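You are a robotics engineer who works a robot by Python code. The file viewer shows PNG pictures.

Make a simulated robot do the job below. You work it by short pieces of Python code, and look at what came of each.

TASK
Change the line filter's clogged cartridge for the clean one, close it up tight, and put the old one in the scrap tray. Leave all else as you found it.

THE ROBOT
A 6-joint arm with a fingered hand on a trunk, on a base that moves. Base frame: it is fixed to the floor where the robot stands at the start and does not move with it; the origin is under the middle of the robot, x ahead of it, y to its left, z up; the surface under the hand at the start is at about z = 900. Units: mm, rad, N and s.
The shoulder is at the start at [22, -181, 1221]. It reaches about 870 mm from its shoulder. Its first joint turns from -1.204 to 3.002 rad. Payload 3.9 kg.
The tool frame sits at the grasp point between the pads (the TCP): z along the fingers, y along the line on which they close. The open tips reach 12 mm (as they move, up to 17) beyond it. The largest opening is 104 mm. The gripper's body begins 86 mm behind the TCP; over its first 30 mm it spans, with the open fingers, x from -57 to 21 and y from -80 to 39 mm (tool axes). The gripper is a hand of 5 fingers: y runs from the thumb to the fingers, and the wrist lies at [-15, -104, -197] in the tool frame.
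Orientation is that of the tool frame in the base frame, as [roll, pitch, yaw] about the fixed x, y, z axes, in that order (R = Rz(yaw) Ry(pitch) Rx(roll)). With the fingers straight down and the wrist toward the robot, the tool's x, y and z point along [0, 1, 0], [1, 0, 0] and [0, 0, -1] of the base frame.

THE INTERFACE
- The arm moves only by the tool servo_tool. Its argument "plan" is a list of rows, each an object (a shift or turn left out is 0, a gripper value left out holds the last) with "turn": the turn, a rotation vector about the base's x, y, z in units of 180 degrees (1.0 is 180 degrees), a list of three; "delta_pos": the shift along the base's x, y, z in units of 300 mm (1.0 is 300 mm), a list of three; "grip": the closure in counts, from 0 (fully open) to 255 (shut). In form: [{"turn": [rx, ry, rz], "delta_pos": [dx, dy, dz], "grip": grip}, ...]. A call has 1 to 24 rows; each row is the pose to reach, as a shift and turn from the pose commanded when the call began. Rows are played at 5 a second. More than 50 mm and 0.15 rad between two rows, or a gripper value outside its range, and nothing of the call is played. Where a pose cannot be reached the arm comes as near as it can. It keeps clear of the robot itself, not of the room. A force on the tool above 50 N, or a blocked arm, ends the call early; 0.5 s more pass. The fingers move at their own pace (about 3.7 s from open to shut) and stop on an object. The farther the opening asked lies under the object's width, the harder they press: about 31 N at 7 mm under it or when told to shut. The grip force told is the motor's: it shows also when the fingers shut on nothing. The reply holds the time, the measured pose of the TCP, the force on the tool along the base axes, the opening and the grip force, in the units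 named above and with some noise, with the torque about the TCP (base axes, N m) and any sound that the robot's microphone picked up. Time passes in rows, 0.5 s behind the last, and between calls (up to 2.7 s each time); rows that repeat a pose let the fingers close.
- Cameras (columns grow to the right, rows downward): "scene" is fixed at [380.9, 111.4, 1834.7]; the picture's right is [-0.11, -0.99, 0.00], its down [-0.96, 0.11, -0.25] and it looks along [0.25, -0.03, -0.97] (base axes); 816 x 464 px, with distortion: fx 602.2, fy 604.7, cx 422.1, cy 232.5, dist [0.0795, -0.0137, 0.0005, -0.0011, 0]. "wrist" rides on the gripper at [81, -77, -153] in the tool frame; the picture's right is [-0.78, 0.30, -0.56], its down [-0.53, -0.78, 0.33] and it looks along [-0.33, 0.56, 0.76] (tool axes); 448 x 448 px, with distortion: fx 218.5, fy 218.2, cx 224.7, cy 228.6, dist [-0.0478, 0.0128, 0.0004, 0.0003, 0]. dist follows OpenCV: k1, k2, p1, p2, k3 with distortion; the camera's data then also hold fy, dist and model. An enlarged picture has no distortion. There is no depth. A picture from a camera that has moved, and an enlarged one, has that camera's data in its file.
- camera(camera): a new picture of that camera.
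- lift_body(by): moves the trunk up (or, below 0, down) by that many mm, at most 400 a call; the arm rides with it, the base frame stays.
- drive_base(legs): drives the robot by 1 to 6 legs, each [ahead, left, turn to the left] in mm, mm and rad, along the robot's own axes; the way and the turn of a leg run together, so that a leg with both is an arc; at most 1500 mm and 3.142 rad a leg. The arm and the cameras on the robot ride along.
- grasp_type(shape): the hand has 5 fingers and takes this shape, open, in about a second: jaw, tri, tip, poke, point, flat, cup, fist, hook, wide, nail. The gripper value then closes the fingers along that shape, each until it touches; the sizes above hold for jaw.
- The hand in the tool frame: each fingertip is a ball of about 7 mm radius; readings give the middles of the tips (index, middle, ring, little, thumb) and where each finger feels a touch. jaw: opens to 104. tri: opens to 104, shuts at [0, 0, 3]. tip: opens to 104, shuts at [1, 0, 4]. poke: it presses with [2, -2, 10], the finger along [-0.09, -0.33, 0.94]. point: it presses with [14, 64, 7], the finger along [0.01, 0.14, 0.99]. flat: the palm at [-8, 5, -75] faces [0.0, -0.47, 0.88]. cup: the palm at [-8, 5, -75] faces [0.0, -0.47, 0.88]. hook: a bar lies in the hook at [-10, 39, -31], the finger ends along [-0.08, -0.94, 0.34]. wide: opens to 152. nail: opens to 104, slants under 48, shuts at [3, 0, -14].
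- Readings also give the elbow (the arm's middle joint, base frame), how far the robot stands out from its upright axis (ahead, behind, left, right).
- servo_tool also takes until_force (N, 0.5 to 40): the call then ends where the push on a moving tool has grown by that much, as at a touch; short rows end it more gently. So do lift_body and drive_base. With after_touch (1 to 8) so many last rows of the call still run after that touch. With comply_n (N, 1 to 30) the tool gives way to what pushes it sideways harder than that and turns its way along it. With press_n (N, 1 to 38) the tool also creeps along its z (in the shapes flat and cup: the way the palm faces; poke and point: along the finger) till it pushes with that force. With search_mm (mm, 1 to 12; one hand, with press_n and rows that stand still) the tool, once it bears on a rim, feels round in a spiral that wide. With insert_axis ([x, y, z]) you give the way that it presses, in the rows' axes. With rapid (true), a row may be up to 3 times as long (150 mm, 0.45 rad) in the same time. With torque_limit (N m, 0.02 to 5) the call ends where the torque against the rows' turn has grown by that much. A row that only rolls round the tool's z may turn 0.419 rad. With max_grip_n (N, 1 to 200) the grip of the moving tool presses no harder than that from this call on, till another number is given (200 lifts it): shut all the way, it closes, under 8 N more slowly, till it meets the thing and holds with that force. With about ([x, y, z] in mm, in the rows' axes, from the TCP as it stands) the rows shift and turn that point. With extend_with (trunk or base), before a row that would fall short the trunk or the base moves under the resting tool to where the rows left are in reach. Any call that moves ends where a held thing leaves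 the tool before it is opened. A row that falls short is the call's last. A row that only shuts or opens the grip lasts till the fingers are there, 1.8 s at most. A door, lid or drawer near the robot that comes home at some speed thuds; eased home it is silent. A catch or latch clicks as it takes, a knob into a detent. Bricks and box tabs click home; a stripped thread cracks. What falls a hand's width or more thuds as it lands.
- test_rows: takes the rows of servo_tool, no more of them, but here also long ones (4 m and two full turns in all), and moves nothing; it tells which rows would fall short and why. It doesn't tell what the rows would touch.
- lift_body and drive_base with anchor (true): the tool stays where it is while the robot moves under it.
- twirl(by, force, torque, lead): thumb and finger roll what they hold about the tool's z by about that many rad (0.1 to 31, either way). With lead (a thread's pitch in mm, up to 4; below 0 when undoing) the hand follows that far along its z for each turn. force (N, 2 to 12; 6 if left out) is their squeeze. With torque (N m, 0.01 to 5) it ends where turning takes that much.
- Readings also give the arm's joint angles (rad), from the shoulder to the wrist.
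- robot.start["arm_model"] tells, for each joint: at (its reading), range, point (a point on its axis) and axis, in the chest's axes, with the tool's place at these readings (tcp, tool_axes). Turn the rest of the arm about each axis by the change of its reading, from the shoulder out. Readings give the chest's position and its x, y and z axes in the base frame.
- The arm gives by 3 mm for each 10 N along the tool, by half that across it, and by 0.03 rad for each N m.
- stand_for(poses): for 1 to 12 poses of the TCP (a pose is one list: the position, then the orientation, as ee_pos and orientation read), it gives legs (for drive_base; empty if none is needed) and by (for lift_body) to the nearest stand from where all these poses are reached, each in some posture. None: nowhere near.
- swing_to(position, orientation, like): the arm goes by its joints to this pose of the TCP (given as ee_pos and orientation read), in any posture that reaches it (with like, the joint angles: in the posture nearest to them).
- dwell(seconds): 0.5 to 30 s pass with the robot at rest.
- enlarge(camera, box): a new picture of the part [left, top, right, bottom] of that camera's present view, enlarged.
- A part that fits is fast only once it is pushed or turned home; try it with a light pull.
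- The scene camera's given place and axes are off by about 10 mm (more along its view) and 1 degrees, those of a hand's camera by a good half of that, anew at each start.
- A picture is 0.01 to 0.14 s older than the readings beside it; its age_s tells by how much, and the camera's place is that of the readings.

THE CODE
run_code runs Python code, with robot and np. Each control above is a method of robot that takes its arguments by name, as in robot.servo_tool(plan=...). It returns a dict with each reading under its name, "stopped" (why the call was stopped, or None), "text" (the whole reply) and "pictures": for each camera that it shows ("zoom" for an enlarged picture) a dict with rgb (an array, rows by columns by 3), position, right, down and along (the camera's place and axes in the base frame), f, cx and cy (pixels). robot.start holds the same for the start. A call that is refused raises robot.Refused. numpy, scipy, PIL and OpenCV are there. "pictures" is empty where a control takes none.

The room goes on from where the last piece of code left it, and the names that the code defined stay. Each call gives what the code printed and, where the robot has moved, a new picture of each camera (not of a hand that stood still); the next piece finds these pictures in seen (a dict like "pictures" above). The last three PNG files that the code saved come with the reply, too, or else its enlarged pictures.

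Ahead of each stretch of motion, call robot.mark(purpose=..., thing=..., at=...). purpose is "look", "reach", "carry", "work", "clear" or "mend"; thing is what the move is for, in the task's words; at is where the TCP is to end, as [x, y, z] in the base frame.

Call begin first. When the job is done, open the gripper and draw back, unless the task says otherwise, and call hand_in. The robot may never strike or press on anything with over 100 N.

Request:
begin()

```text
The code runs in /workdir/runs/start0.
time: 0.0
ee_pos: [587.2, -165.7, 1131.1]
orientation: [-3.14, -0.003, 1.571]
ft_force: [-0.1, -0.3, -0.2]
torque: [-0.02, 0.02, 0.0]
width: 103.6
grasp_force: 0.1
shape: jaw
fingertips: [[6.0, 57.7, 3.2], [-11.5, 59.2, 3.9], [-27.4, 60.6, 0.2], [-42.8, 56.6, -19.4], [0.2, -58.9, 2.2]]
joint angles: [1.065, -0.19, 0.0, 1.641, -0.195, -2.012, -0.014]
elbow: [316.7, -121.1, 1079.2]
trunk travel left (down, up): [-326.0, 131.0]
robot x, y, heading: [-0.9, -1.5, -0.0]
stands out: [664.0, 284.0, 284.0, 284.0]
chest position: [-15.3, -2.4, 1222.9]
chest axes: [[0.9988, 0.0001, -0.0484], [0.0, 1.0, 0.0016], [0.0484, -0.0016, 0.9988]]
at 0 s; pictures: scene, wrist
```

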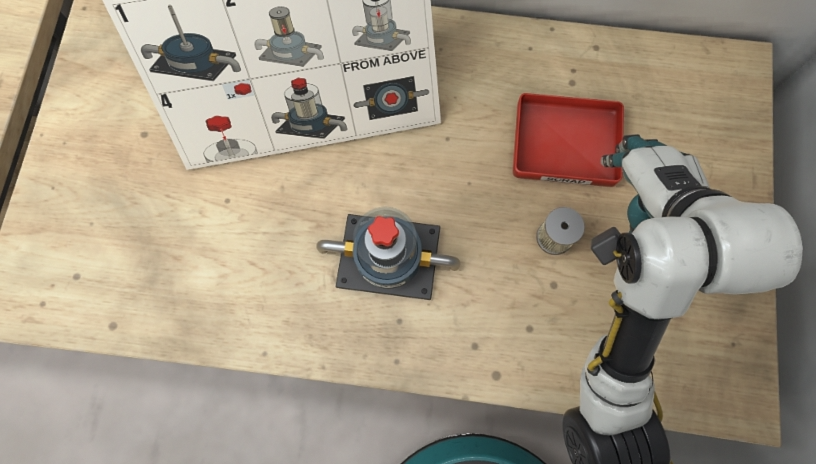

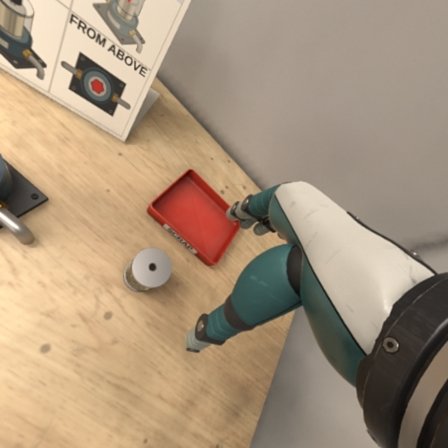

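```python
from PIL import Image
print(robot.start.keys())
print(robot.start['arm_model'])
def sv(r,name):
    p=r['pictures']; k=list(p.keys())[0]
    Image.fromarray(p[k]['rgb']).save(name)
    return p[k]
a=sv(robot.enlarge(camera='scene',box=[100,0,450,180]),'a.png')
b=sv(robot.enlarge(camera='scene',box=[310,190,470,310]),'b.png')
c=sv(robot.enlarge(camera='scene',box=[490,80,650,270]),'c.png')
for p in (a,b,c): print({k:(v if k!='rgb' else v.shape) for k,v in p.items()})
for k,p in robot.start['pictures'].items(): print(k,{k:(v if k!='rgb' else v.shape) for k,v in p.items()})
```

```text
dict_keys(['stopped', 'text', 'time', 'ee_pos', 'orientation', 'ft_force', 'torque', 'width', 'grasp_force', 'shape', 'fingertips', 'joint angles', 'elbow', 'trunk travel left (down, up)', 'robot x, y, heading', 'stands out', 'chest position', 'chest axes', 'pictures', 'arm_model'])
{'at': [1.06483, -0.18954, 0.0, 1.64131, -0.19548, -2.01184, -0.01466], 'range': [[-1.15192, 2.96706], [-0.40143, 2.56563], [0.0, 0.0], [0.03491, 2.51327], [-2.86234, 2.86234], [-2.00713, 2.00713], [-3.00197, 3.00197]], 'point': [[37.5, -109.7, 1.2], [37.5, -179.4, 1.3], [122.9, -160.8, -45.8], [336.6, -117.3, -129.6], [404.0, -112.9, -54.0], [490.1, -177.0, 132.4], [525.4, -177.1, 90.2]], 'axis': [[-0.0001, -1.0, 0.0016], [-0.483, -0.0013, -0.8756], [0.0, 0.0, 0.0], [0.1648, -0.9823, -0.0894], [0.4212, -0.0119, 0.9069], [-0.0115, -0.9999, -0.0077], [0.6402, -0.0015, -0.7682]], 'slides': [False, False, False, False, False, False, False], 'tcp': [604.1, -162.4, -59.5], 'tool_axes': [[0.0002, 1.0, -0.0017], [0.9988, -0.0002, 0.049], [0.049, -0.0017, -0.9988]]}
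{'position': array([ 380.9,  111.4, 1834.7]), 'right': array([-0.1088, -0.9941,  0.    ]), 'down': array([-0.9615,  0.1052, -0.254 ]), 'along': array([ 0.2525, -0.0276, -0.9672]), 'f': 1433.9, 'cx': 749.6, 'cy': 547.2, 'age_s': 0.031, 'rgb': (459, 816, 3)}
{'position': array([ 380.9,  111.4, 1834.7]), 'right': array([-0.1088, -0.9941,  0.    ]), 'down': array([-0.9615,  0.1052, -0.254 ]), 'along': array([ 0.2525, -0.0276, -0.9672]), 'f': 2316.6, 'cx': 530.7, 'cy': 162.6, 'age_s': 0.031, 'rgb': (459, 816, 3)}
{'position': array([ 380.9,  111.4, 1834.7]), 'right': array([-0.1088, -0.9941,  0.    ]), 'down': array([-0.9615,  0.1052, -0.254 ]), 'along': array([ 0.2525, -0.0276, -0.9672]), 'f': 1467.5, 'cx': 50.6, 'cy': 368.1, 'age_s': 0.031, 'rgb': (459, 816, 3)}
scene {'position': array([ 380.9,  111.4, 1834.7]), 'right': array([-0.1088, -0.9941,  0.    ]), 'down': array([-0.9615,  0.1052, -0.254 ]), 'along': array([ 0.2525, -0.0276, -0.9672]), 'f': 602.2, 'cx': 422.1, 'cy': 232.5, 'fy': 604.7, 'dist': array([ 0.0795, -0.0137,  0.0005, -0.0011,  0.    ]), 'model': 'radial', 'age_s': 0.031, 'rgb': (464, 816, 3)}
wrist {'position': array([ 511.6,  -85.4, 1283.9]), 'right': array([ 0.2972, -0.7762,  0.5561]), 'down': array([-0.7771, -0.535 , -0.3315]), 'along': array([ 0.5548, -0.3336, -0.7622]), 'f': 218.5, 'cx': 224.7, 'cy': 228.6, 'fy': 218.2, 'dist': array([-0.0478,  0.0128,  0.0004,  0.0003,  0.    ]), 'model': 'radial', 'age_s': 0.03, 'rgb': (448, 448, 3)}
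at 0 s; pictures: a.png, b.png, c.png
```

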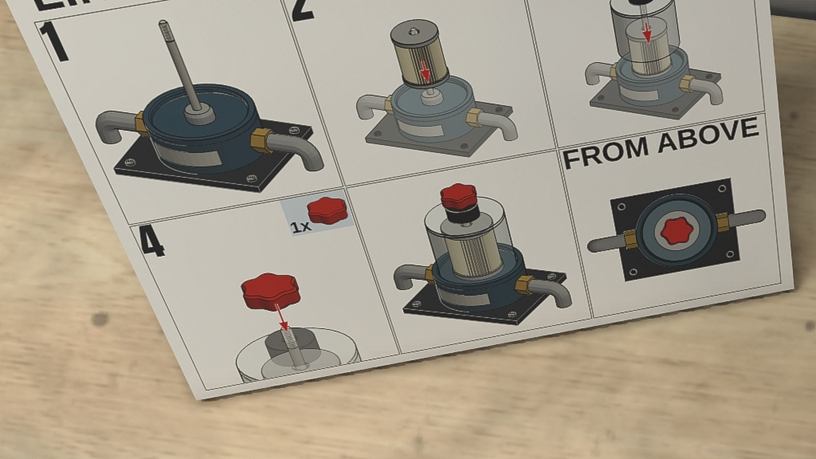

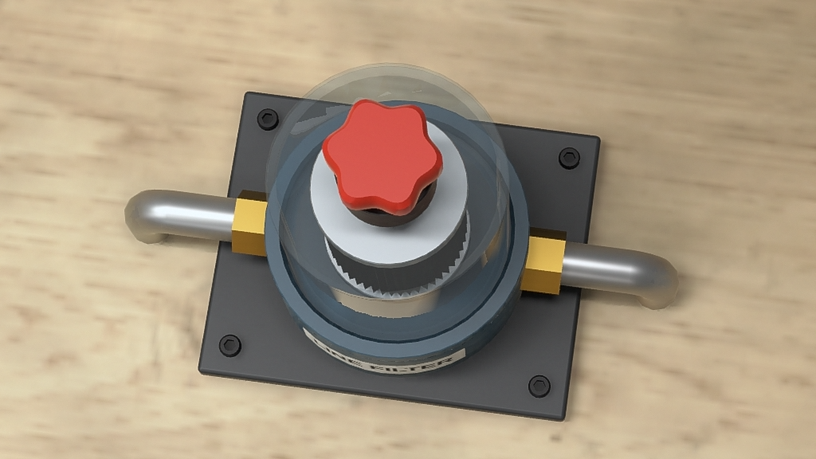

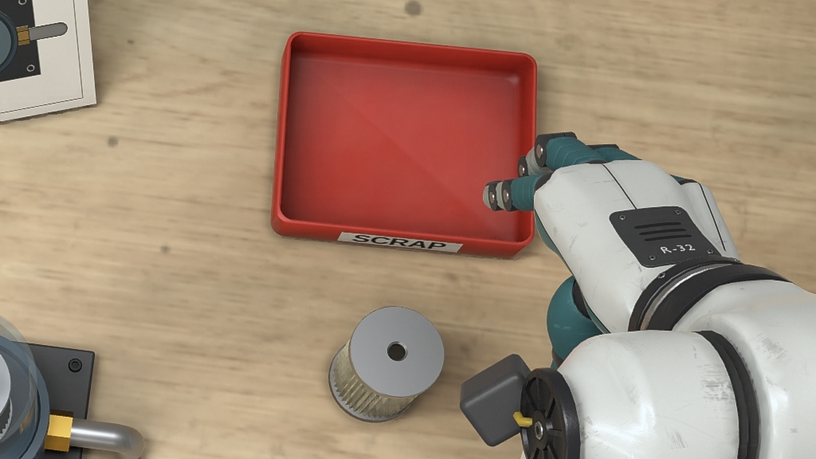

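```python
a=sv(robot.enlarge(camera='scene',box=[210,0,440,70]),'a.png')
b=sv(robot.enlarge(camera='wrist',box=[0,0,200,150]),'b.png')
c=sv(robot.enlarge(camera='wrist',box=[0,130,260,310]),'c.png')
for p in (a,b,c): print({k:(v if k!='rgb' else v.shape) for k,v in p.items()})
```

```text
{'position': array([ 380.9,  111.4, 1834.7]), 'right': array([-0.1088, -0.9941,  0.    ]), 'down': array([-0.9615,  0.1052, -0.254 ]), 'along': array([ 0.2525, -0.0276, -0.9672]), 'f': 2168.0, 'cx': 751.5, 'cy': 827.4, 'age_s': 0.031, 'rgb': (459, 816, 3)}
{'position': array([ 511.6,  -85.4, 1283.9]), 'right': array([ 0.2972, -0.7762,  0.5561]), 'down': array([-0.7771, -0.535 , -0.3315]), 'along': array([ 0.5548, -0.3336, -0.7622]), 'f': 464.8, 'cx': 500.9, 'cy': 511.7, 'age_s': 0.03, 'rgb': (448, 448, 3)}
{'position': array([ 511.6,  -85.4, 1283.9]), 'right': array([ 0.2972, -0.7762,  0.5561]), 'down': array([-0.7771, -0.535 , -0.3315]), 'along': array([ 0.5548, -0.3336, -0.7622]), 'f': 361.9, 'cx': 388.9, 'cy': 239.1, 'age_s': 0.03, 'rgb': (448, 448, 3)}
at 0 s; pictures: a.png, b.png, c.png
```

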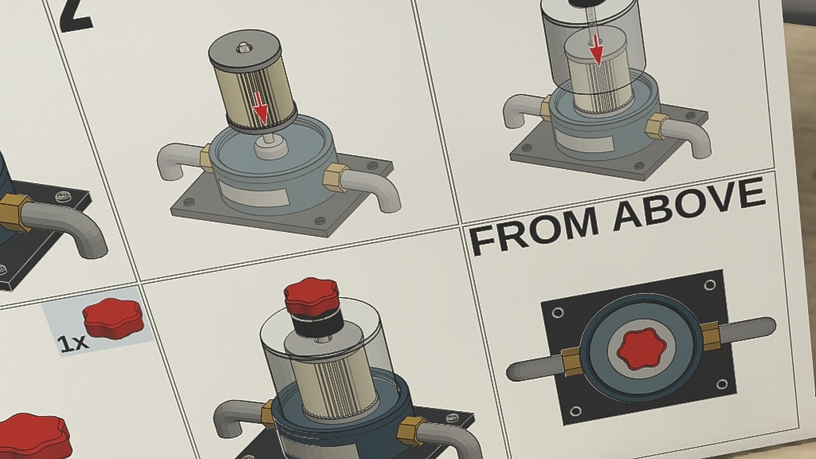

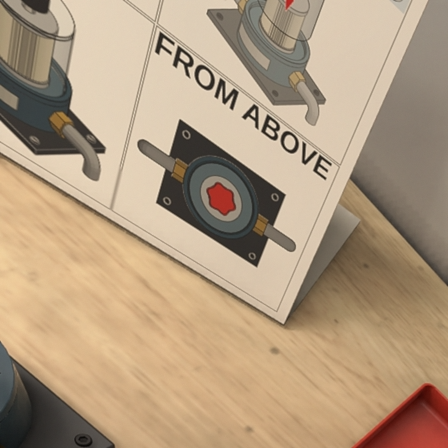

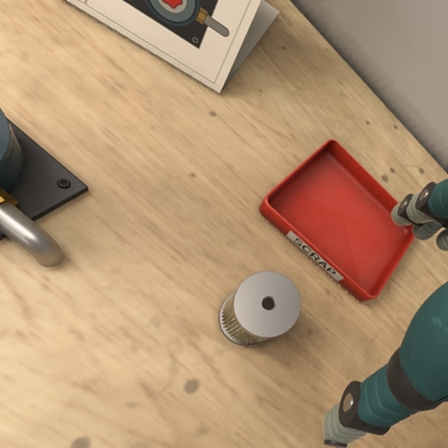

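```python
import cv2
from scipy.spatial.transform import Rotation as Rot
np.set_printoptions(precision=2,suppress=True)
def ray(p,u,v):
    if 'dist' in p:
        K=np.array([[p['f'],0,p['cx']],[0,p['fy'],p['cy']],[0,0,1]])
        x,y=cv2.undistortPoints(np.array([[[u,v]]],float),K,np.array(p['dist']))[0,0]
    else: x,y=(u-p['cx'])/p['f'],(v-p['cy'])/p['f']
    d=np.array(p['along'])+x*np.array(p['right'])+y*np.array(p['down'])
    return np.array(p['position'],float),d/np.linalg.norm(d)
def onz(p,u,v,z):
    o,d=ray(p,u,v); return o+d*(z-o[2])/d[2]
def proj(p,X):
    X=np.atleast_2d(X)-p['position']
    c=np.stack([X@p['right'],X@p['down'],X@p['along']],1)
    if 'dist' in p:
        K=np.array([[p['f'],0,p['cx']],[0,p['fy'],p['cy']],[0,0,1]])
        return cv2.projectPoints(c,np.zeros(3),np.zeros(3),K,np.array(p['dist']))[0][:,0]
    return c[:,:2]/c[:,2:]*p['f']+[p['cx'],p['cy']]
def tri(*obs):
    A=np.zeros((3,3));B=np.zeros(3);rs=[]
    for p,u,v in obs:
        o,d=ray(p,u,v);M=np.eye(3)-np.outer(d,d);A+=M;B+=M@o;rs.append((o,M))
    X=np.linalg.solve(A,B)
    return X,[round(float(np.linalg.norm(M@(X-o))),1) for o,M in rs]
def zoom(cam,box,name,scale=1):
    p=robot.enlarge(camera=cam,box=box)['pictures']['zoom']
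    im=Image.fromarray(p['rgb'])
    if scale!=1:
        im=im.resize((im.width*scale,im.height*scale),Image.BICUBIC)
        p=dict(p);p['rgb']=np.array(im);p['f']*=scale;p['cx']=(p['cx']+.5)*scale-.5;p['cy']=(p['cy']+.5)*scale-.5
    im.save(name);return p
S_f=zoom('scene',[330,205,450,305],'a.png',2)
S_c=zoom('scene',[520,195,600,265],'b.png',2)
W_c=zoom('wrist',[110,232,186,308],'c.png',2)
S0=robot.start['pictures']['scene'];W0=robot.start['pictures']['wrist'];W0z=c
```

```text
at 0 s; pictures: a.png, b.png, c.png
```

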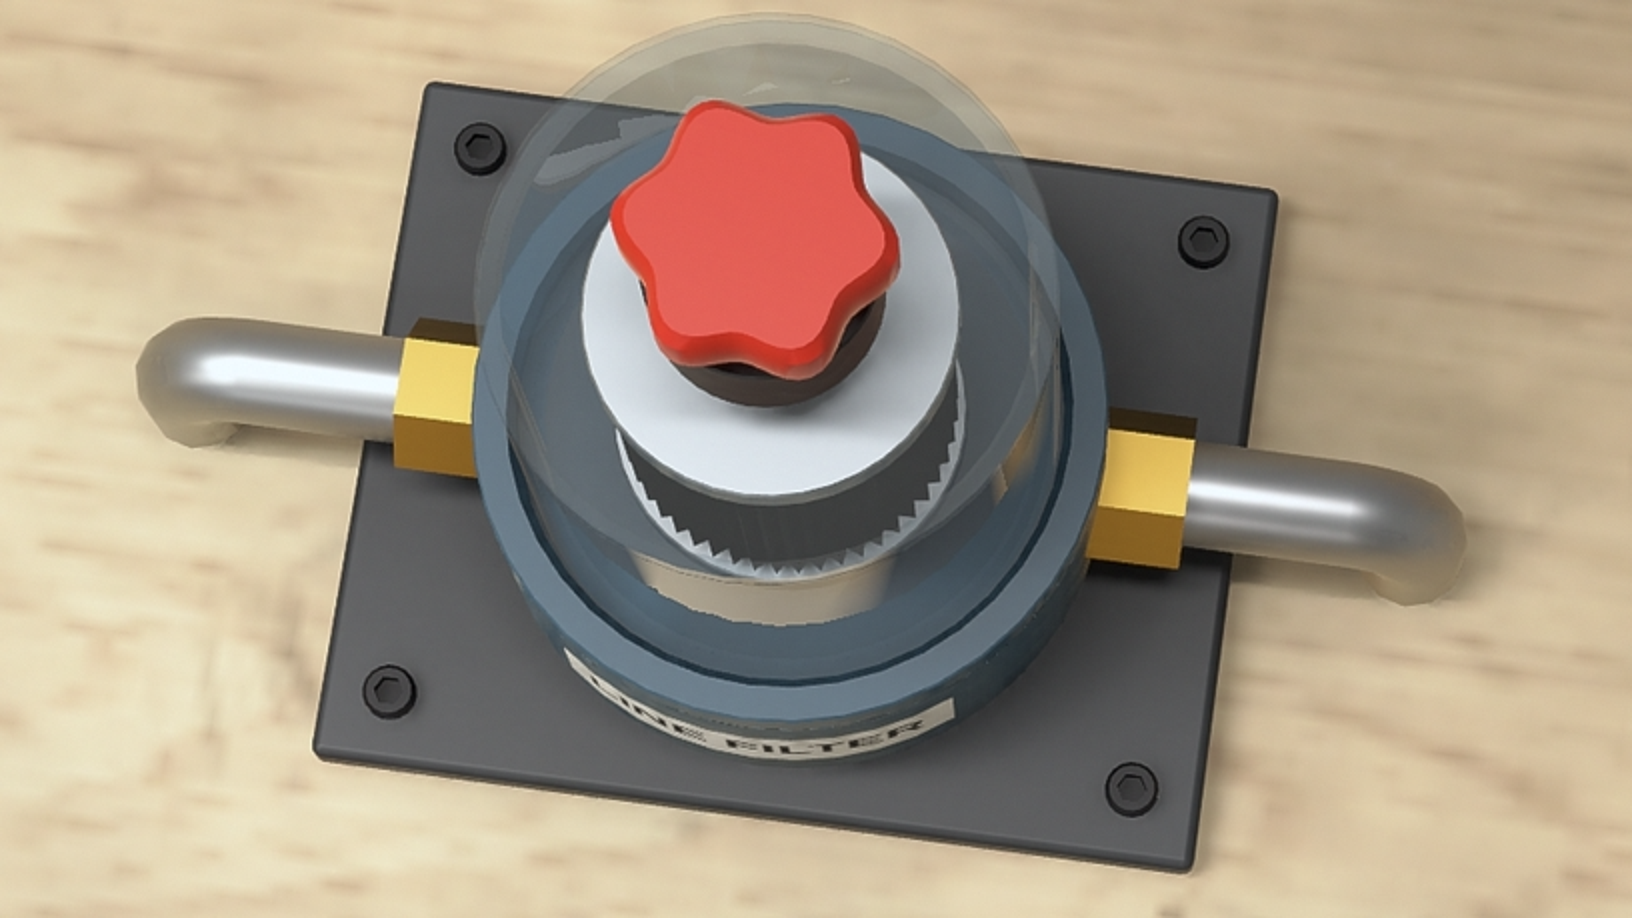

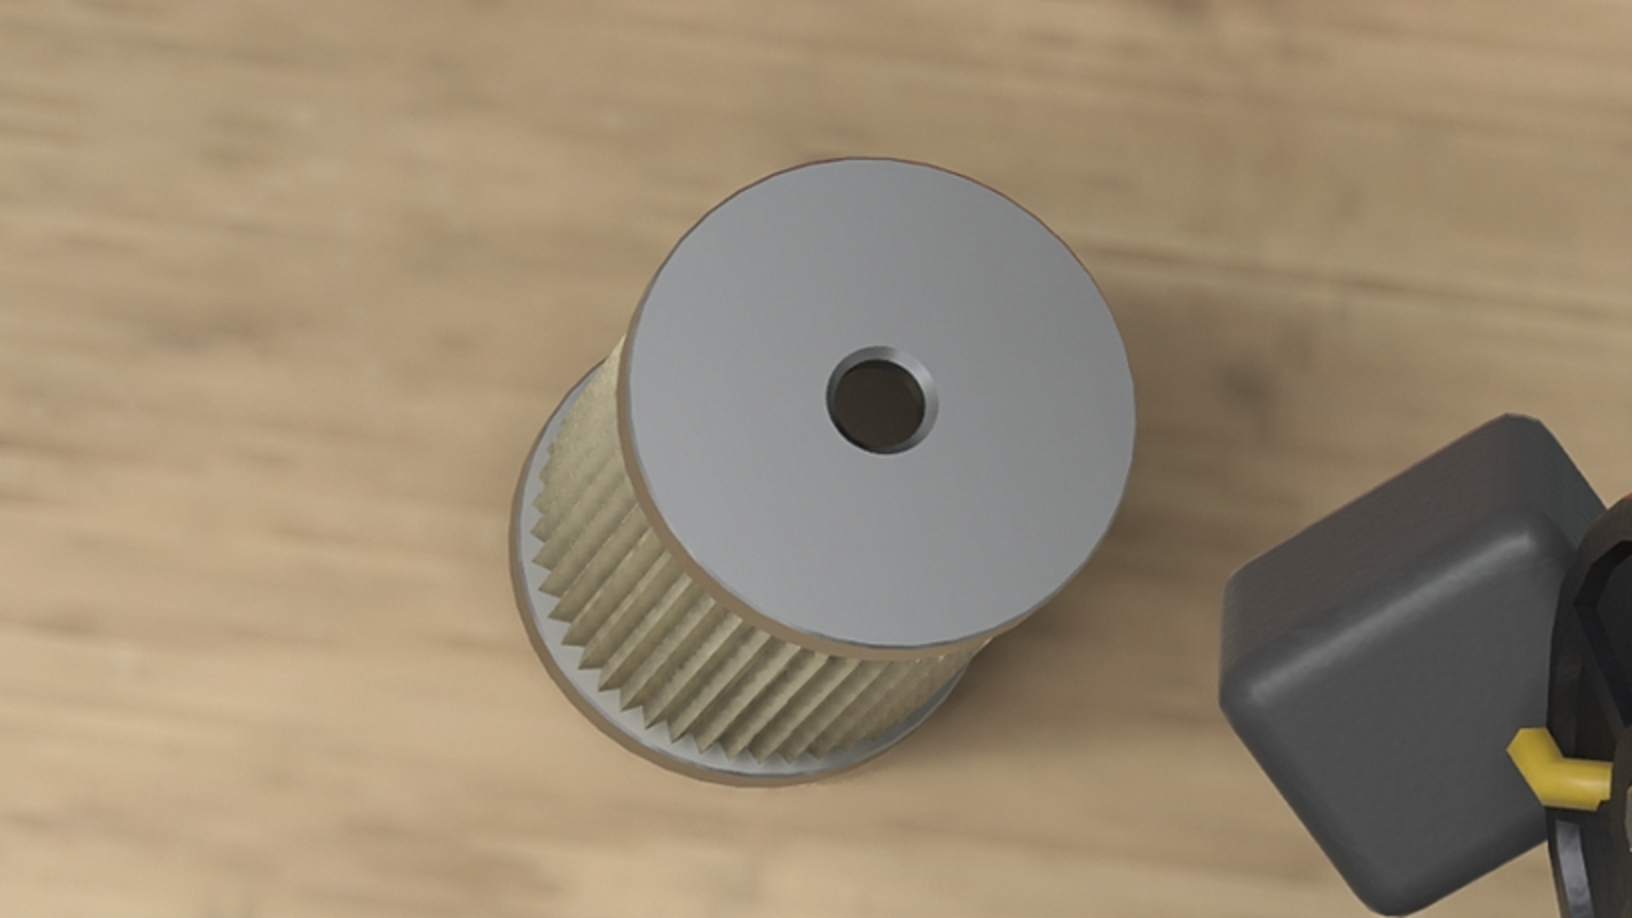

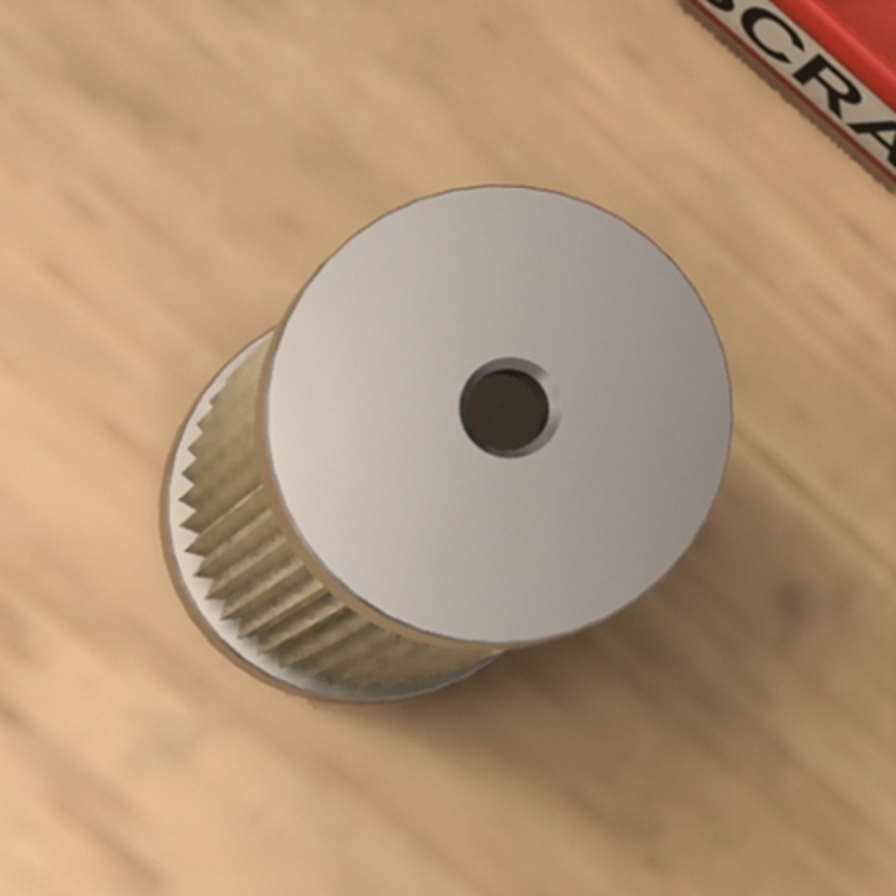

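```python
from scipy.optimize import least_squares
def circ(p,pts,z):
    P=np.array([onz(p,u,v,z)[:2] for u,v in pts])
    r=least_squares(lambda q:np.linalg.norm(P-q[:2],axis=1)-q[2],[*P.mean(0),20])
    return r.x
print('hole top tri',tri((S_c,882,400),(W_c,510,407)))
topS=[(868,157),(1136,410),(890,648),(628,385),(700,222),(1060,240),(1070,578),(700,570)]
botS=[(510,545),(755,787),(580,715),(560,405),(900,742),(660,770)]
topW=[(500,184),(733,410),(500,645),(267,410),(340,245),(670,250),(665,580),(335,578)]
botW=[(160,515),(360,703),(215,640),(200,393),(440,688),(280,685)]
for z in (950,960,970,980): print(z,circ(S_c,topS,z),circ(W_c,topW,z))
for z in (890,900,910): print(z,circ(S_c,botS,z),circ(W_c,botW,z))
print('bolt',tri((S_f,1204,241),(W0z,63,183)))
print('corner',tri((S_f,1278,189),(W0z,89,188)))
for uv in [(479,148),(1204,241),(389,690),(1132,787)]: print(onz(S_f,*uv,910))
for z in (1000,1020,1040,1060): print('knob',onz(S_f,754,226,z),circ(S_f,[(712,100),(845,118),(900,250),(815,370),(670,355),(610,215)],z))
for z in (990,1010,1030): print('bowl',z,circ(S_f,[(770,12),(475,290),(1060,300),(770,580),(560,95),(980,100)],z),'cart',circ(S_f,[(582,310),(959,315),(770,495),(640,440),(900,445),(900,180)],z))
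for z in (930,940,950): print('head',z,circ(S_f,[(472,400),(1108,410),(790,722),(790,103),(560,620),(1010,635)],z))
for uv in [(520,94),(624,101),(621,183),(514,175)]: print('tray',onz(S0,*uv,925))
for uv in [(187,169),(441,125),(0,342),(780,445),(772,42)]: print('tbl',onz(S0,*uv,900))
```

```text
hole top tri (array([ 606.21, -134.88,  957.32]), [10.3, 10.3])
950 [ 599.   -130.31   29.39] [ 617.82 -142.49   30.73]
960 [ 596.54 -127.58   29.06] [ 614.64 -140.79   29.81]
970 [ 594.07 -124.85   28.72] [ 611.46 -139.08   28.89]
980 [ 591.61 -122.11   28.39] [ 608.27 -137.37   27.97]
890 [ 596.07 -126.9    29.09] [ 615.46 -141.54   29.89]
900 [ 593.79 -124.38   28.78] [ 612.82 -140.12   29.13]
910 [ 591.51 -121.86   28.47] [ 610.18 -138.69   28.37]
bolt (array([639.89,  65.87, 876.82]), [8.4, 8.4])
corner (array([649.72,  50.9 , 870.77]), [8.5, 8.5])
[652.87 191.61 910.  ]
[622.71  68.92 910.  ]
[559.88 214.28 910.  ]
[529.88  91.63 910.  ]
knob [ 609.18  142.32 1000.  ] [607.6  142.21  23.09]
knob [ 603.71  141.58 1020.  ] [602.17 141.47  22.54]
knob [ 598.24  140.84 1040.  ] [596.74 140.73  21.98]
knob [ 592.77  140.1  1060.  ] [591.31 140.    21.43]
bowl 990 [601.02 141.74  45.95] cart [597.84 141.22  29.35]
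bowl 1010 [595.81 141.03  44.86] cart [592.7  140.52  28.66]
bowl 1030 [590.6  140.31  43.77] cart [587.57 139.81  27.96]
head 930 [596.45 141.52  53.  ]
head 940 [594.06 141.19  52.41]
head 950 [591.68 140.85  51.83]
tray [ 835.03 -101.06  925.  ]
tray [ 802.84 -267.43  925.  ]
tray [ 664.38 -236.48  925.  ]
tray [696.49 -70.91 925.  ]
tbl [772.48 453.56 900.  ]
tbl [806.25  32.92 900.  ]
tbl [527.2  723.24 900.  ]
tbl [ 258.98 -389.64  900.  ]
tbl [ 891.23 -541.89  900.  ]
at 0 s; pictures: none, as the robot has not moved
```

```python
st=robot.start
def Rm(o): return Rot.from_euler('xyz',o).as_matrix()
def tips(r): return np.array(r['ee_pos'])+np.array(r['fingertips'])@Rm(r['orientation']).T
def mark(p,pts,name,rad=7):
    im=p['rgb'].copy()
    for X in np.atleast_2d(pts):
        u,v=proj(p,X)[0];d=(X-p['position'])@p['along']
        cv2.circle(im,(int(round(u)),int(round(v))),max(1,int(rad*p['f']/d)),(0,255,0),1)
        cv2.circle(im,(int(round(u)),int(round(v))),1,(255,0,255),-1)
    Image.fromarray(im).save(name)
S_h=zoom('scene',[590,125,670,185],'a.png',1);mark(S_h,tips(st),'a.png')
W_h=zoom('wrist',[150,190,320,360],'b.png',2);mark(W_h,tips(st),'b.png')
def P(x,y,z,yaw=0): return [x,y,z,np.pi,0,np.pi/2+yaw]
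poses=[P(608,128,1045,-.5),P(608,128,1045,.9),P(608,128,1170,0.3),P(608,128,990,.3),P(480,-30,985),P(470,70,910,.3),P(612,-140,950),P(765,-185,955),P(765,-185,1030)]
print(robot.stand_for(poses=poses))
for p in poses: print(p[:3],round(p[5]-np.pi/2,2),robot.stand_for(poses=[p])['text'])
```

```text
{'stopped': None, 'text': 'legs: None\nby: None', 'legs': None, 'by': None, 'pictures': {}}
[608, 128, 1045] -0.5 legs: [[0.0, 75.0, 0.0], [0.0, 0.0, 0.262]]
by: 0.0
[608, 128, 1045] 0.9 legs: [[75.0, 75.0, 0.0]]
by: 0.0
[608, 128, 1170] 0.3 legs: [[0.0, 75.0, 0.0], [0.0, 0.0, 0.262]]
by: 0.0
[608, 128, 990] 0.3 legs: [[0.0, 0.0, 0.524]]
by: 0.0
[480, -30, 985] 0.0 legs: [[-150.0, 75.0, 0.0]]
by: 0.0
[470, 70, 910] 0.3 legs: [[-75.0, 225.0, 0.0]]
by: 0.0
[612, -140, 950] 0.0 legs: []
by: 0.0
[765, -185, 955] 0.0 legs: [[75.0, 0.0, 0.0], [0.0, 0.0, 0.262]]
by: 0.0
[765, -185, 1030] 0.0 legs: [[75.0, 0.0, 0.0], [0.0, 0.0, 0.262]]
by: 0.0
at 0 s; pictures: scene, wrist, a.png, b.png
```

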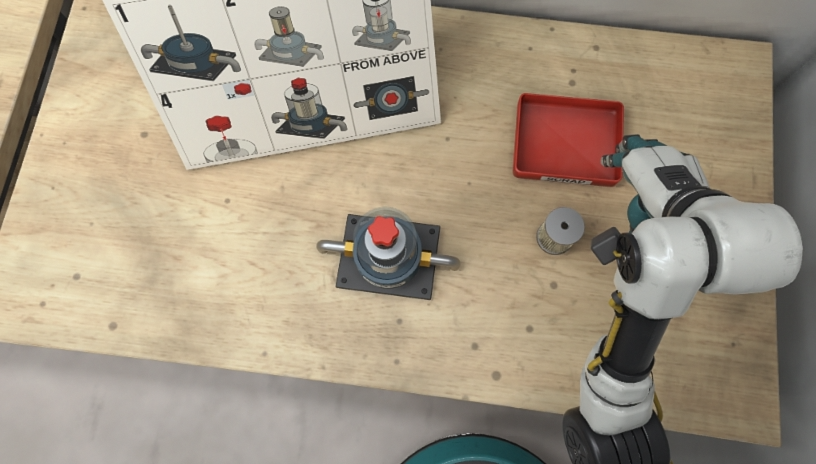

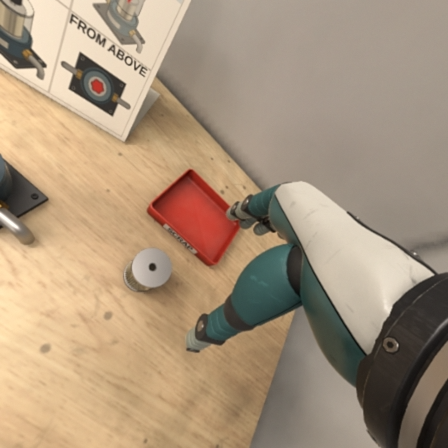

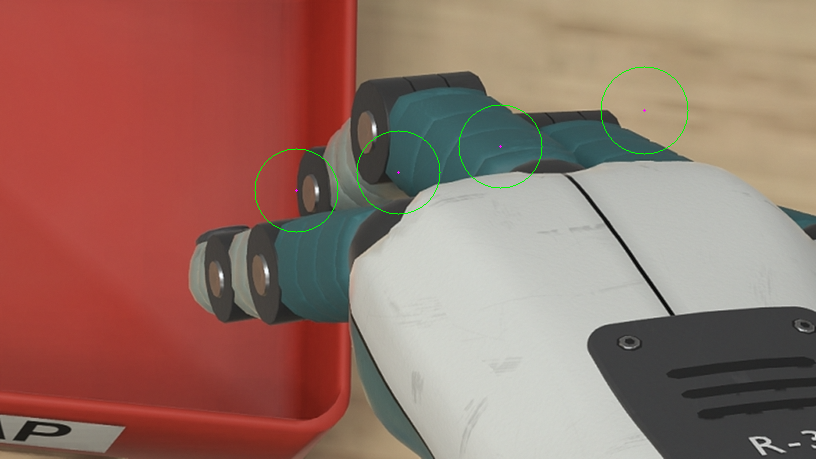

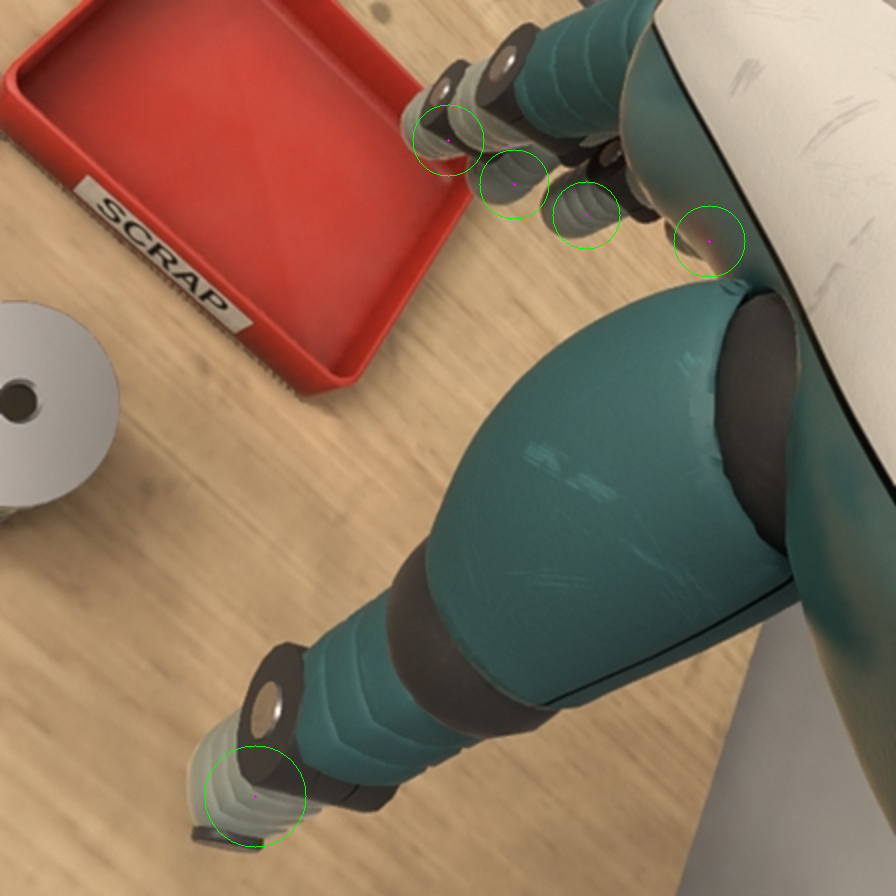

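```python
am=st['arm_model']
Q0=np.array(am['at']);RNG=np.array(am['range']);PT=np.array(am['point']);AX=np.array(am['axis']);IDX=[0,1,3,4,5,6]
TC=np.array(am['tcp']);TA=np.array(am['tool_axes']).T
def rod(a,t):
    a=a/np.linalg.norm(a);K=np.array([[0,-a[2],a[1]],[a[2],0,-a[0]],[-a[1],a[0],0]])
    return np.eye(3)+np.sin(t)*K+(1-np.cos(t))*K@K
def fk(q):
    R=np.eye(3);t=np.zeros(3);ps=[];axs=[]
    for i in IDX:
        ps.append(R@PT[i]+t);axs.append(R@AX[i])
        Ri=rod(AX[i],q[i]-Q0[i]);ti=PT[i]-Ri@PT[i]
        t=R@ti+t;R=R@Ri
    return R@TC+t,R@TA,np.array(ps),np.array(axs)
def ik(p,R,cp,cR,q0=None,it=60):
    p=cR.T@(np.array(p)-cp);R=cR.T@R
    q=(Q0 if q0 is None else np.array(q0)).copy()
    for k in range(it):
        x,Rx,ps,axs=fk(q)
        e=np.r_[(p-x)/300,Rot.from_matrix(R@Rx.T).as_rotvec()]
        if np.linalg.norm(e)<1e-3:break
        J=np.r_[np.cross(axs,x-ps).T/300,axs.T]
        dq=J.T@np.linalg.solve(J@J.T+1e-4*np.eye(6),e)
        dq*=min(1,.4/np.abs(dq).max());q[IDX]+=dq
    m=np.minimum(q-RNG[:,0],RNG[:,1]-q)[IDX]
    return q,np.linalg.norm(e)<3e-3,m,cR@ps[2]+cp
def Rd(yaw): return Rm([np.pi,0,np.pi/2+yaw])
cp0=np.array(st['chest position']);cR0=np.array(st['chest axes']).T
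print(ik(st['ee_pos'],Rm(st['orientation']),cp0,cR0))
def yr(p,cp,cR):
    ok=[]
    for sgn in (1,-1):
        q=None
        for y in np.arange(0,2.0,.1)*sgn:
            q2,c,m,e=ik(p,Rd(y),cp,cR,q,25)
            if c:q=q2
            if c and m.min()>.02: ok.append(y)
    return (round(min(ok),1),round(max(ok),1)) if ok else None
for dz in (0,120):
  for z in (910,1045,1170):
    print('dz',dz,'z',z)
    for x in (480,550,610,680,760):
        print(x,[ (y,(lambda r:None if r is None else (float(r[0]),float(r[1])))(yr([x,y,z],cp0+[0,0,dz],cR0))) for y in (130,0,-100,-200,-300,-400)])
```

```text
(array([ 1.06, -0.18,  0.  ,  1.64, -0.19, -2.01, -0.01]), np.True_, array([1.91, 0.22, 0.88, 2.68, 0.  , 2.99]), array([ 314.47, -121.44, 1075.83]))
dz 0 z 910
480 [(130, None), (0, None), (-100, (0.5, 1.1)), (-200, (-1.6, 1.3)), (-300, (-1.5, 1.5)), (-400, (-1.6, 1.5))]
550 [(130, None), (0, (1.1, 1.7)), (-100, (0.2, 1.5)), (-200, (-1.7, 1.4)), (-300, (-1.8, 1.5)), (-400, (-1.9, 1.6))]
610 [(130, None), (0, (0.7, 1.8)), (-100, (-1.8, 1.8)), (-200, (-1.9, 1.7)), (-300, (-1.9, 1.4)), (-400, (-1.9, 1.0))]
680 [(130, None), (0, (0.3, 1.1)), (-100, (-1.1, 1.2)), (-200, (-1.3, 1.1)), (-300, (-1.4, 0.8)), (-400, (-1.3, 0.4))]
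760 [(130, None), (0, None), (-100, None), (-200, None), (-300, None), (-400, None)]
dz 0 z 1045
480 [(130, None), (0, None), (-100, None), (-200, (-0.7, -0.5)), (-300, (0.1, 1.2)), (-400, (-0.5, 1.2))]
550 [(130, None), (0, None), (-100, (0.2, 0.4)), (-200, (-1.2, 0.2)), (-300, (-1.1, 1.0)), (-400, (-1.3, 1.0))]
610 [(130, None), (0, (0.8, 1.9)), (-100, (-0.1, 1.2)), (-200, (-1.4, 1.1)), (-300, (-1.6, 1.6)), (-400, (-1.9, 1.1))]
680 [(130, None), (0, (0.4, 1.2)), (-100, (-1.2, 1.3)), (-200, (-1.4, 1.1)), (-300, (-1.5, 0.9)), (-400, (-1.4, 0.5))]
760 [(130, None), (0, None), (-100, (-0.2, 0.2)), (-200, (-0.4, 0.2)), (-300, None), (-400, None)]
dz 0 z 1170
480 [(130, None), (0, None), (-100, None), (-200, None), (-300, None), (-400, (0.2, 0.6))]
550 [(130, None), (0, None), (-100, None), (-200, None), (-300, None), (-400, None)]
610 [(130, None), (0, (0.7, 1.0)), (-100, (-0.2, 0.2)), (-200, (-0.9, -0.2)), (-300, (-1.1, 0.1)), (-400, (-1.9, 1.0))]
680 [(130, None), (0, (0.3, 1.0)), (-100, (-1.1, 1.1)), (-200, (-1.3, 1.0)), (-300, (-1.3, 0.7)), (-400, (-1.2, 0.3))]
760 [(130, None), (0, None), (-100, None), (-200, None), (-300, None), (-400, None)]
dz 120 z 910
480 [(130, None), (0, (1.2, 1.9)), (-100, (0.3, 1.8)), (-200, (-1.9, 1.7)), (-300, (-1.9, 1.8)), (-400, (-1.9, 1.9))]
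550 [(130, None), (0, (0.8, 1.9)), (-100, (-0.1, 1.9)), (-200, (-1.9, 1.9)), (-300, (-1.9, 1.7)), (-400, (-1.9, 1.2))]
610 [(130, None), (0, (0.5, 1.5)), (-100, (-1.4, 1.5)), (-200, (-1.6, 1.4)), (-300, (-1.7, 1.1)), (-400, (-1.6, 0.7))]
680 [(130, None), (0, (0.0, 0.7)), (-100, (-0.7, 0.8)), (-200, (-1.0, 0.7)), (-300, (-1.0, 0.4)), (-400, (-0.7, -0.1))]
760 [(130, None), (0, None), (-100, None), (-200, None), (-300, None), (-400, None)]
dz 120 z 1045
480 [(130, None), (0, None), (-100, (0.5, 0.9)), (-200, (-1.6, 1.3)), (-300, (-1.5, 1.4)), (-400, (-1.5, 1.4))]
550 [(130, None), (0, (1.1, 1.6)), (-100, (0.2, 1.4)), (-200, (-1.6, 1.4)), (-300, (-1.7, 1.4)), (-400, (-1.9, 1.6))]
610 [(130, None), (0, (0.8, 1.8)), (-100, (-0.2, 1.9)), (-200, (-1.9, 1.8)), (-300, (-1.9, 1.5)), (-400, (-1.9, 1.0))]
680 [(130, None), (0, (0.3, 1.1)), (-100, (-1.1, 1.2)), (-200, (-1.3, 1.1)), (-300, (-1.4, 0.8)), (-400, (-1.3, 0.4))]
760 [(130, None), (0, None), (-100, None), (-200, None), (-300, None), (-400, None)]
dz 120 z 1170
480 [(130, None), (0, None), (-100, None), (-200, (-0.7, -0.5)), (-300, (0.2, 1.2)), (-400, (-0.5, 1.2))]
550 [(130, None), (0, None), (-100, (0.2, 0.4)), (-200, (-1.2, 0.1)), (-300, (-1.1, 1.0)), (-400, (-1.3, 1.0))]
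610 [(130, None), (0, (0.8, 1.9)), (-100, (-0.1, 1.2)), (-200, (-1.4, 1.1)), (-300, (-1.6, 1.2)), (-400, (-1.9, 1.1))]
680 [(130, None), (0, (0.4, 1.2)), (-100, (-1.2, 1.3)), (-200, (-1.4, 1.1)), (-300, (-1.5, 0.9)), (-400, (-1.4, 0.5))]
760 [(130, None), (0, None), (-100, (-0.2, 0.2)), (-200, (-0.4, 0.2)), (-300, None), (-400, None)]
at 0 s; pictures: none, as the robot has not moved
```

```python
def stand(bx,by,th,dz):
    Rz=rod(np.array([0,0,1.]),th)
    return Rz@(cp0-[-.9,-1.5,0])+[bx,by,dz],Rz@cR0
T={'knob':[608,128,1052],'top':[608,128,1185],'bowl':[495,-15,990],'bowlup':[505,0,1080],'kn1':[470,75,910],'kn2':[725,-5,910],'clean':[612,-140,950],'cleanup':[612,-140,1050],'tray':[760,-175,955],'trayup':[760,-175,1030]}
for s in [(0,0,.5,120),(-30,0,.5,120),(-40,30,.5,120),(-40,30,.5,90),(-20,100,.35,120)]:
    cp,cR=stand(*s)
    print(s,{k:(lambda r:None if r is None else (float(r[0]),float(r[1])))(yr(v,cp,cR)) for k,v in T.items()})
```

```text
(0, 0, 0.5, 120) {'knob': (-1.3, 1.9), 'top': (-0.8, 1.3), 'bowl': (-1.2, 1.9), 'bowlup': (-0.9, 1.9), 'kn1': (0.2, 1.9), 'kn2': (-1.0, 1.2), 'clean': (-1.5, 1.9), 'cleanup': (-0.9, 1.9), 'tray': (-1.2, 0.9), 'trayup': (-1.4, 1.1)}
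(-30, 0, 0.5, 120) {'knob': (-1.4, 1.9), 'top': (-0.9, 1.6), 'bowl': (-1.2, 1.9), 'bowlup': (-0.9, 1.8), 'kn1': (-1.5, 1.9), 'kn2': (-0.7, 0.9), 'clean': (-1.8, 1.9), 'cleanup': (-1.1, 1.9), 'tray': (-0.9, 0.6), 'trayup': (-1.1, 0.8)}
(-40, 30, 0.5, 120) {'knob': (-1.5, 1.9), 'top': (-0.9, 1.6), 'bowl': (-1.1, 1.9), 'bowlup': (-0.8, 1.9), 'kn1': (-1.5, 1.9), 'kn2': (-0.6, 0.8), 'clean': (-1.9, 1.9), 'cleanup': (-1.2, 1.8), 'tray': (-0.7, 0.4), 'trayup': (-1.0, 0.6)}
(-40, 30, 0.5, 90) {'knob': (-1.6, 1.9), 'top': (-0.8, 1.4), 'bowl': (-1.0, 1.9), 'bowlup': (-0.5, 1.9), 'kn1': (-1.4, 1.9), 'kn2': (-0.8, 0.9), 'clean': (-1.6, 1.9), 'cleanup': (-1.0, 1.8), 'tray': (-0.9, 0.5), 'trayup': (-1.0, 0.7)}
(-20, 100, 0.35, 120) {'knob': (-1.8, 1.9), 'top': (-0.9, 1.2), 'bowl': (-1.3, 1.9), 'bowlup': (-0.9, 1.8), 'kn1': (-1.6, 1.9), 'kn2': (-0.8, 0.8), 'clean': (-1.9, 1.8), 'cleanup': (-1.4, 1.7), 'tray': (-0.7, 0.1), 'trayup': (-0.9, 0.4)}
at 0 s; pictures: none, as the robot has not moved
```

```python
import time,pickle
SN=[]
def snap(tag):
    r=robot.camera(camera='wrist')
    d={'tag':tag,'full':r['pictures']['wrist'],'tiles':[]}
    for i in range(3):
        for j in range(3):
            if (i,j)==(2,2): continue
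            d['tiles'].append(robot.enlarge(camera='wrist',box=[i*144,j*144,i*144+160,j*144+160])['pictures']['zoom'])
    SN.append(d);return d
def show(r,keys=('stopped','time','ee_pos','orientation','ft_force','torque','width','grasp_force','fingertips','joint angles')):
    print(r['text'])
t=time.time();snap('start');print(time.time()-t)
print(robot.camera(camera='wrist')['text'])
ST=[robot.enlarge(camera='scene',box=[x,y,x+272,y+153])['pictures']['zoom'] for x in (60,290,520) for y in (0,140,280)]
robot.mark(purpose='reach',thing="line filter's knob",at=[595,136,1246])
r=robot.lift_body(by=115);show(r)
snap('lifted')
r=robot.drive_base(legs=[[0,0,0.5]]);show(r)
snap('turned')
```

```text
10.598707437515259
taken
time: 2.0
ee_pos: [588.5, -166.4, 1245.0]
orientation: [3.141, -0.001, 1.57]
ft_force: [-0.4, 0.7, -0.1]
torque: [-0.02, 0.01, 0.01]
width: 103.6
grasp_force: 0.1
shape: jaw
fingertips: [[6.0, 57.7, 3.2], [-11.5, 59.2, 3.9], [-27.4, 60.6, 0.2], [-42.8, 56.6, -19.4], [0.2, -58.9, 2.2]]
joint angles: [1.023, -0.18, 0.0, 1.595, -0.182, -1.967, -0.003]
elbow: [304.4, -123.4, 1196.7]
trunk travel left (down, up): [-441.0, 16.0]
robot x, y, heading: [-0.9, -1.5, -0.0]
stands out: [664.0, 284.0, 284.0, 284.0]
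chest position: [-28.2, -1.6, 1338.1]
chest axes: [[1.0, 0.0, -0.0028], [0.0, 1.0, 0.0016], [0.0028, -0.0016, 1.0]]
time: 4.0
ee_pos: [596.4, 134.0, 1246.5]
orientation: [3.139, -0.001, 2.068]
ft_force: [-0.1, 0.1, 1.2]
torque: [0.01, -0.01, 0.0]
width: 103.6
grasp_force: 0.1
shape: jaw
fingertips: [[6.0, 57.7, 3.2], [-11.5, 59.2, 3.9], [-27.4, 60.6, 0.2], [-42.8, 56.6, -19.4], [0.2, -58.9, 2.2]]
joint angles: [1.026, -0.182, 0.0, 1.595, -0.183, -1.97, -0.003]
elbow: [326.2, 37.5, 1196.8]
trunk travel left (down, up): [-442.0, 15.0]
robot x, y, heading: [-0.3, 1.9, 0.498]
stands out: [663.0, 313.0, 287.0, 288.0]
chest position: [-22.5, -14.5, 1339.6]
chest axes: [[0.8796, 0.4758, -0.0026], [-0.4758, 0.8796, 0.0018], [0.0031, -0.0004, 1.0]]
at 4 s; pictures: scene, wrist, 060_zoom.png, 061_zoom.png, 062_zoom.png
```

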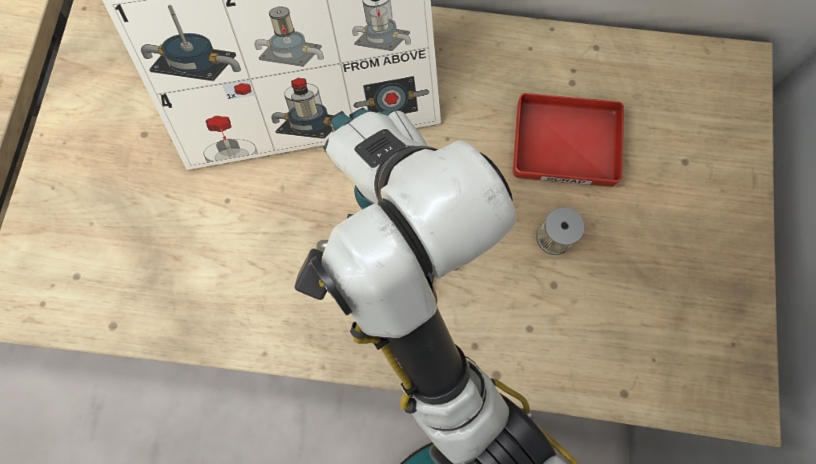

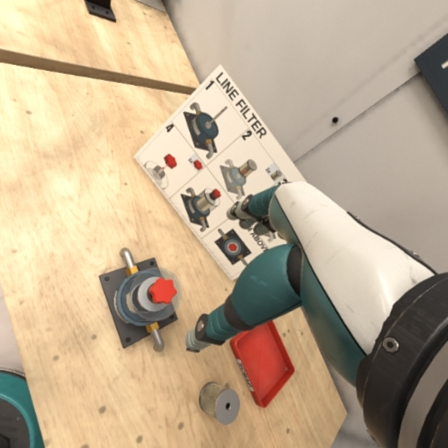

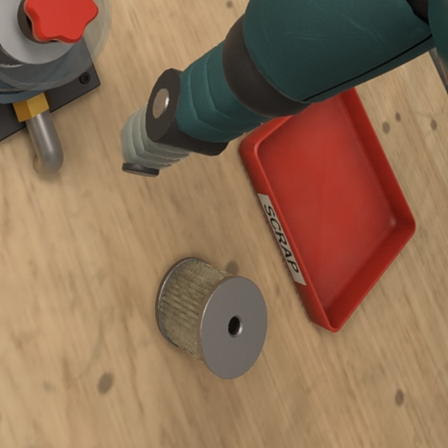

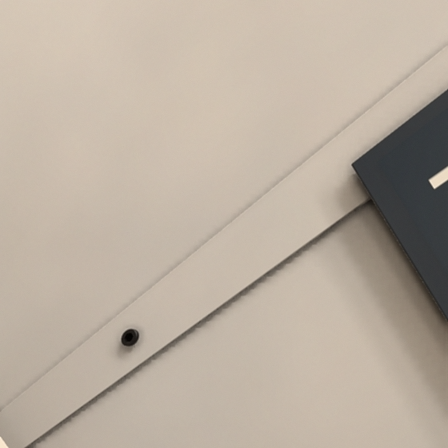

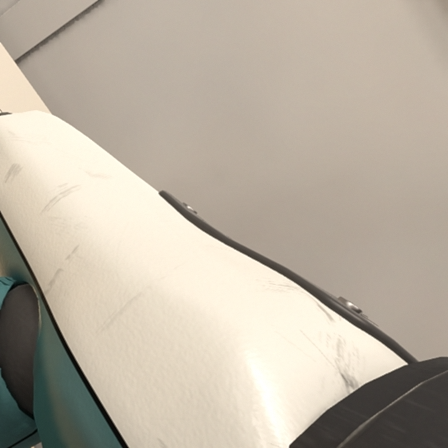

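```python
zoom('wrist',[130,60,310,240],'a.png',2)
W2_f=zoom('wrist',[90,245,196,355],'b.png',2)
Image.fromarray(SN[1]['full']['rgb']).resize((896,896)).save('c.png')
for d in SN: print(np.array([t['position'] for t in d['tiles']]).std(0),np.array([t['along'] for t in d['tiles']]).std(0)*1000)
```

```text
[0. 0. 0.] [0. 0. 0.]
[0. 0. 0.] [0. 0. 0.]
[0. 0. 0.] [0. 0. 0.]
at 4 s; pictures: a.png, b.png, c.png
```

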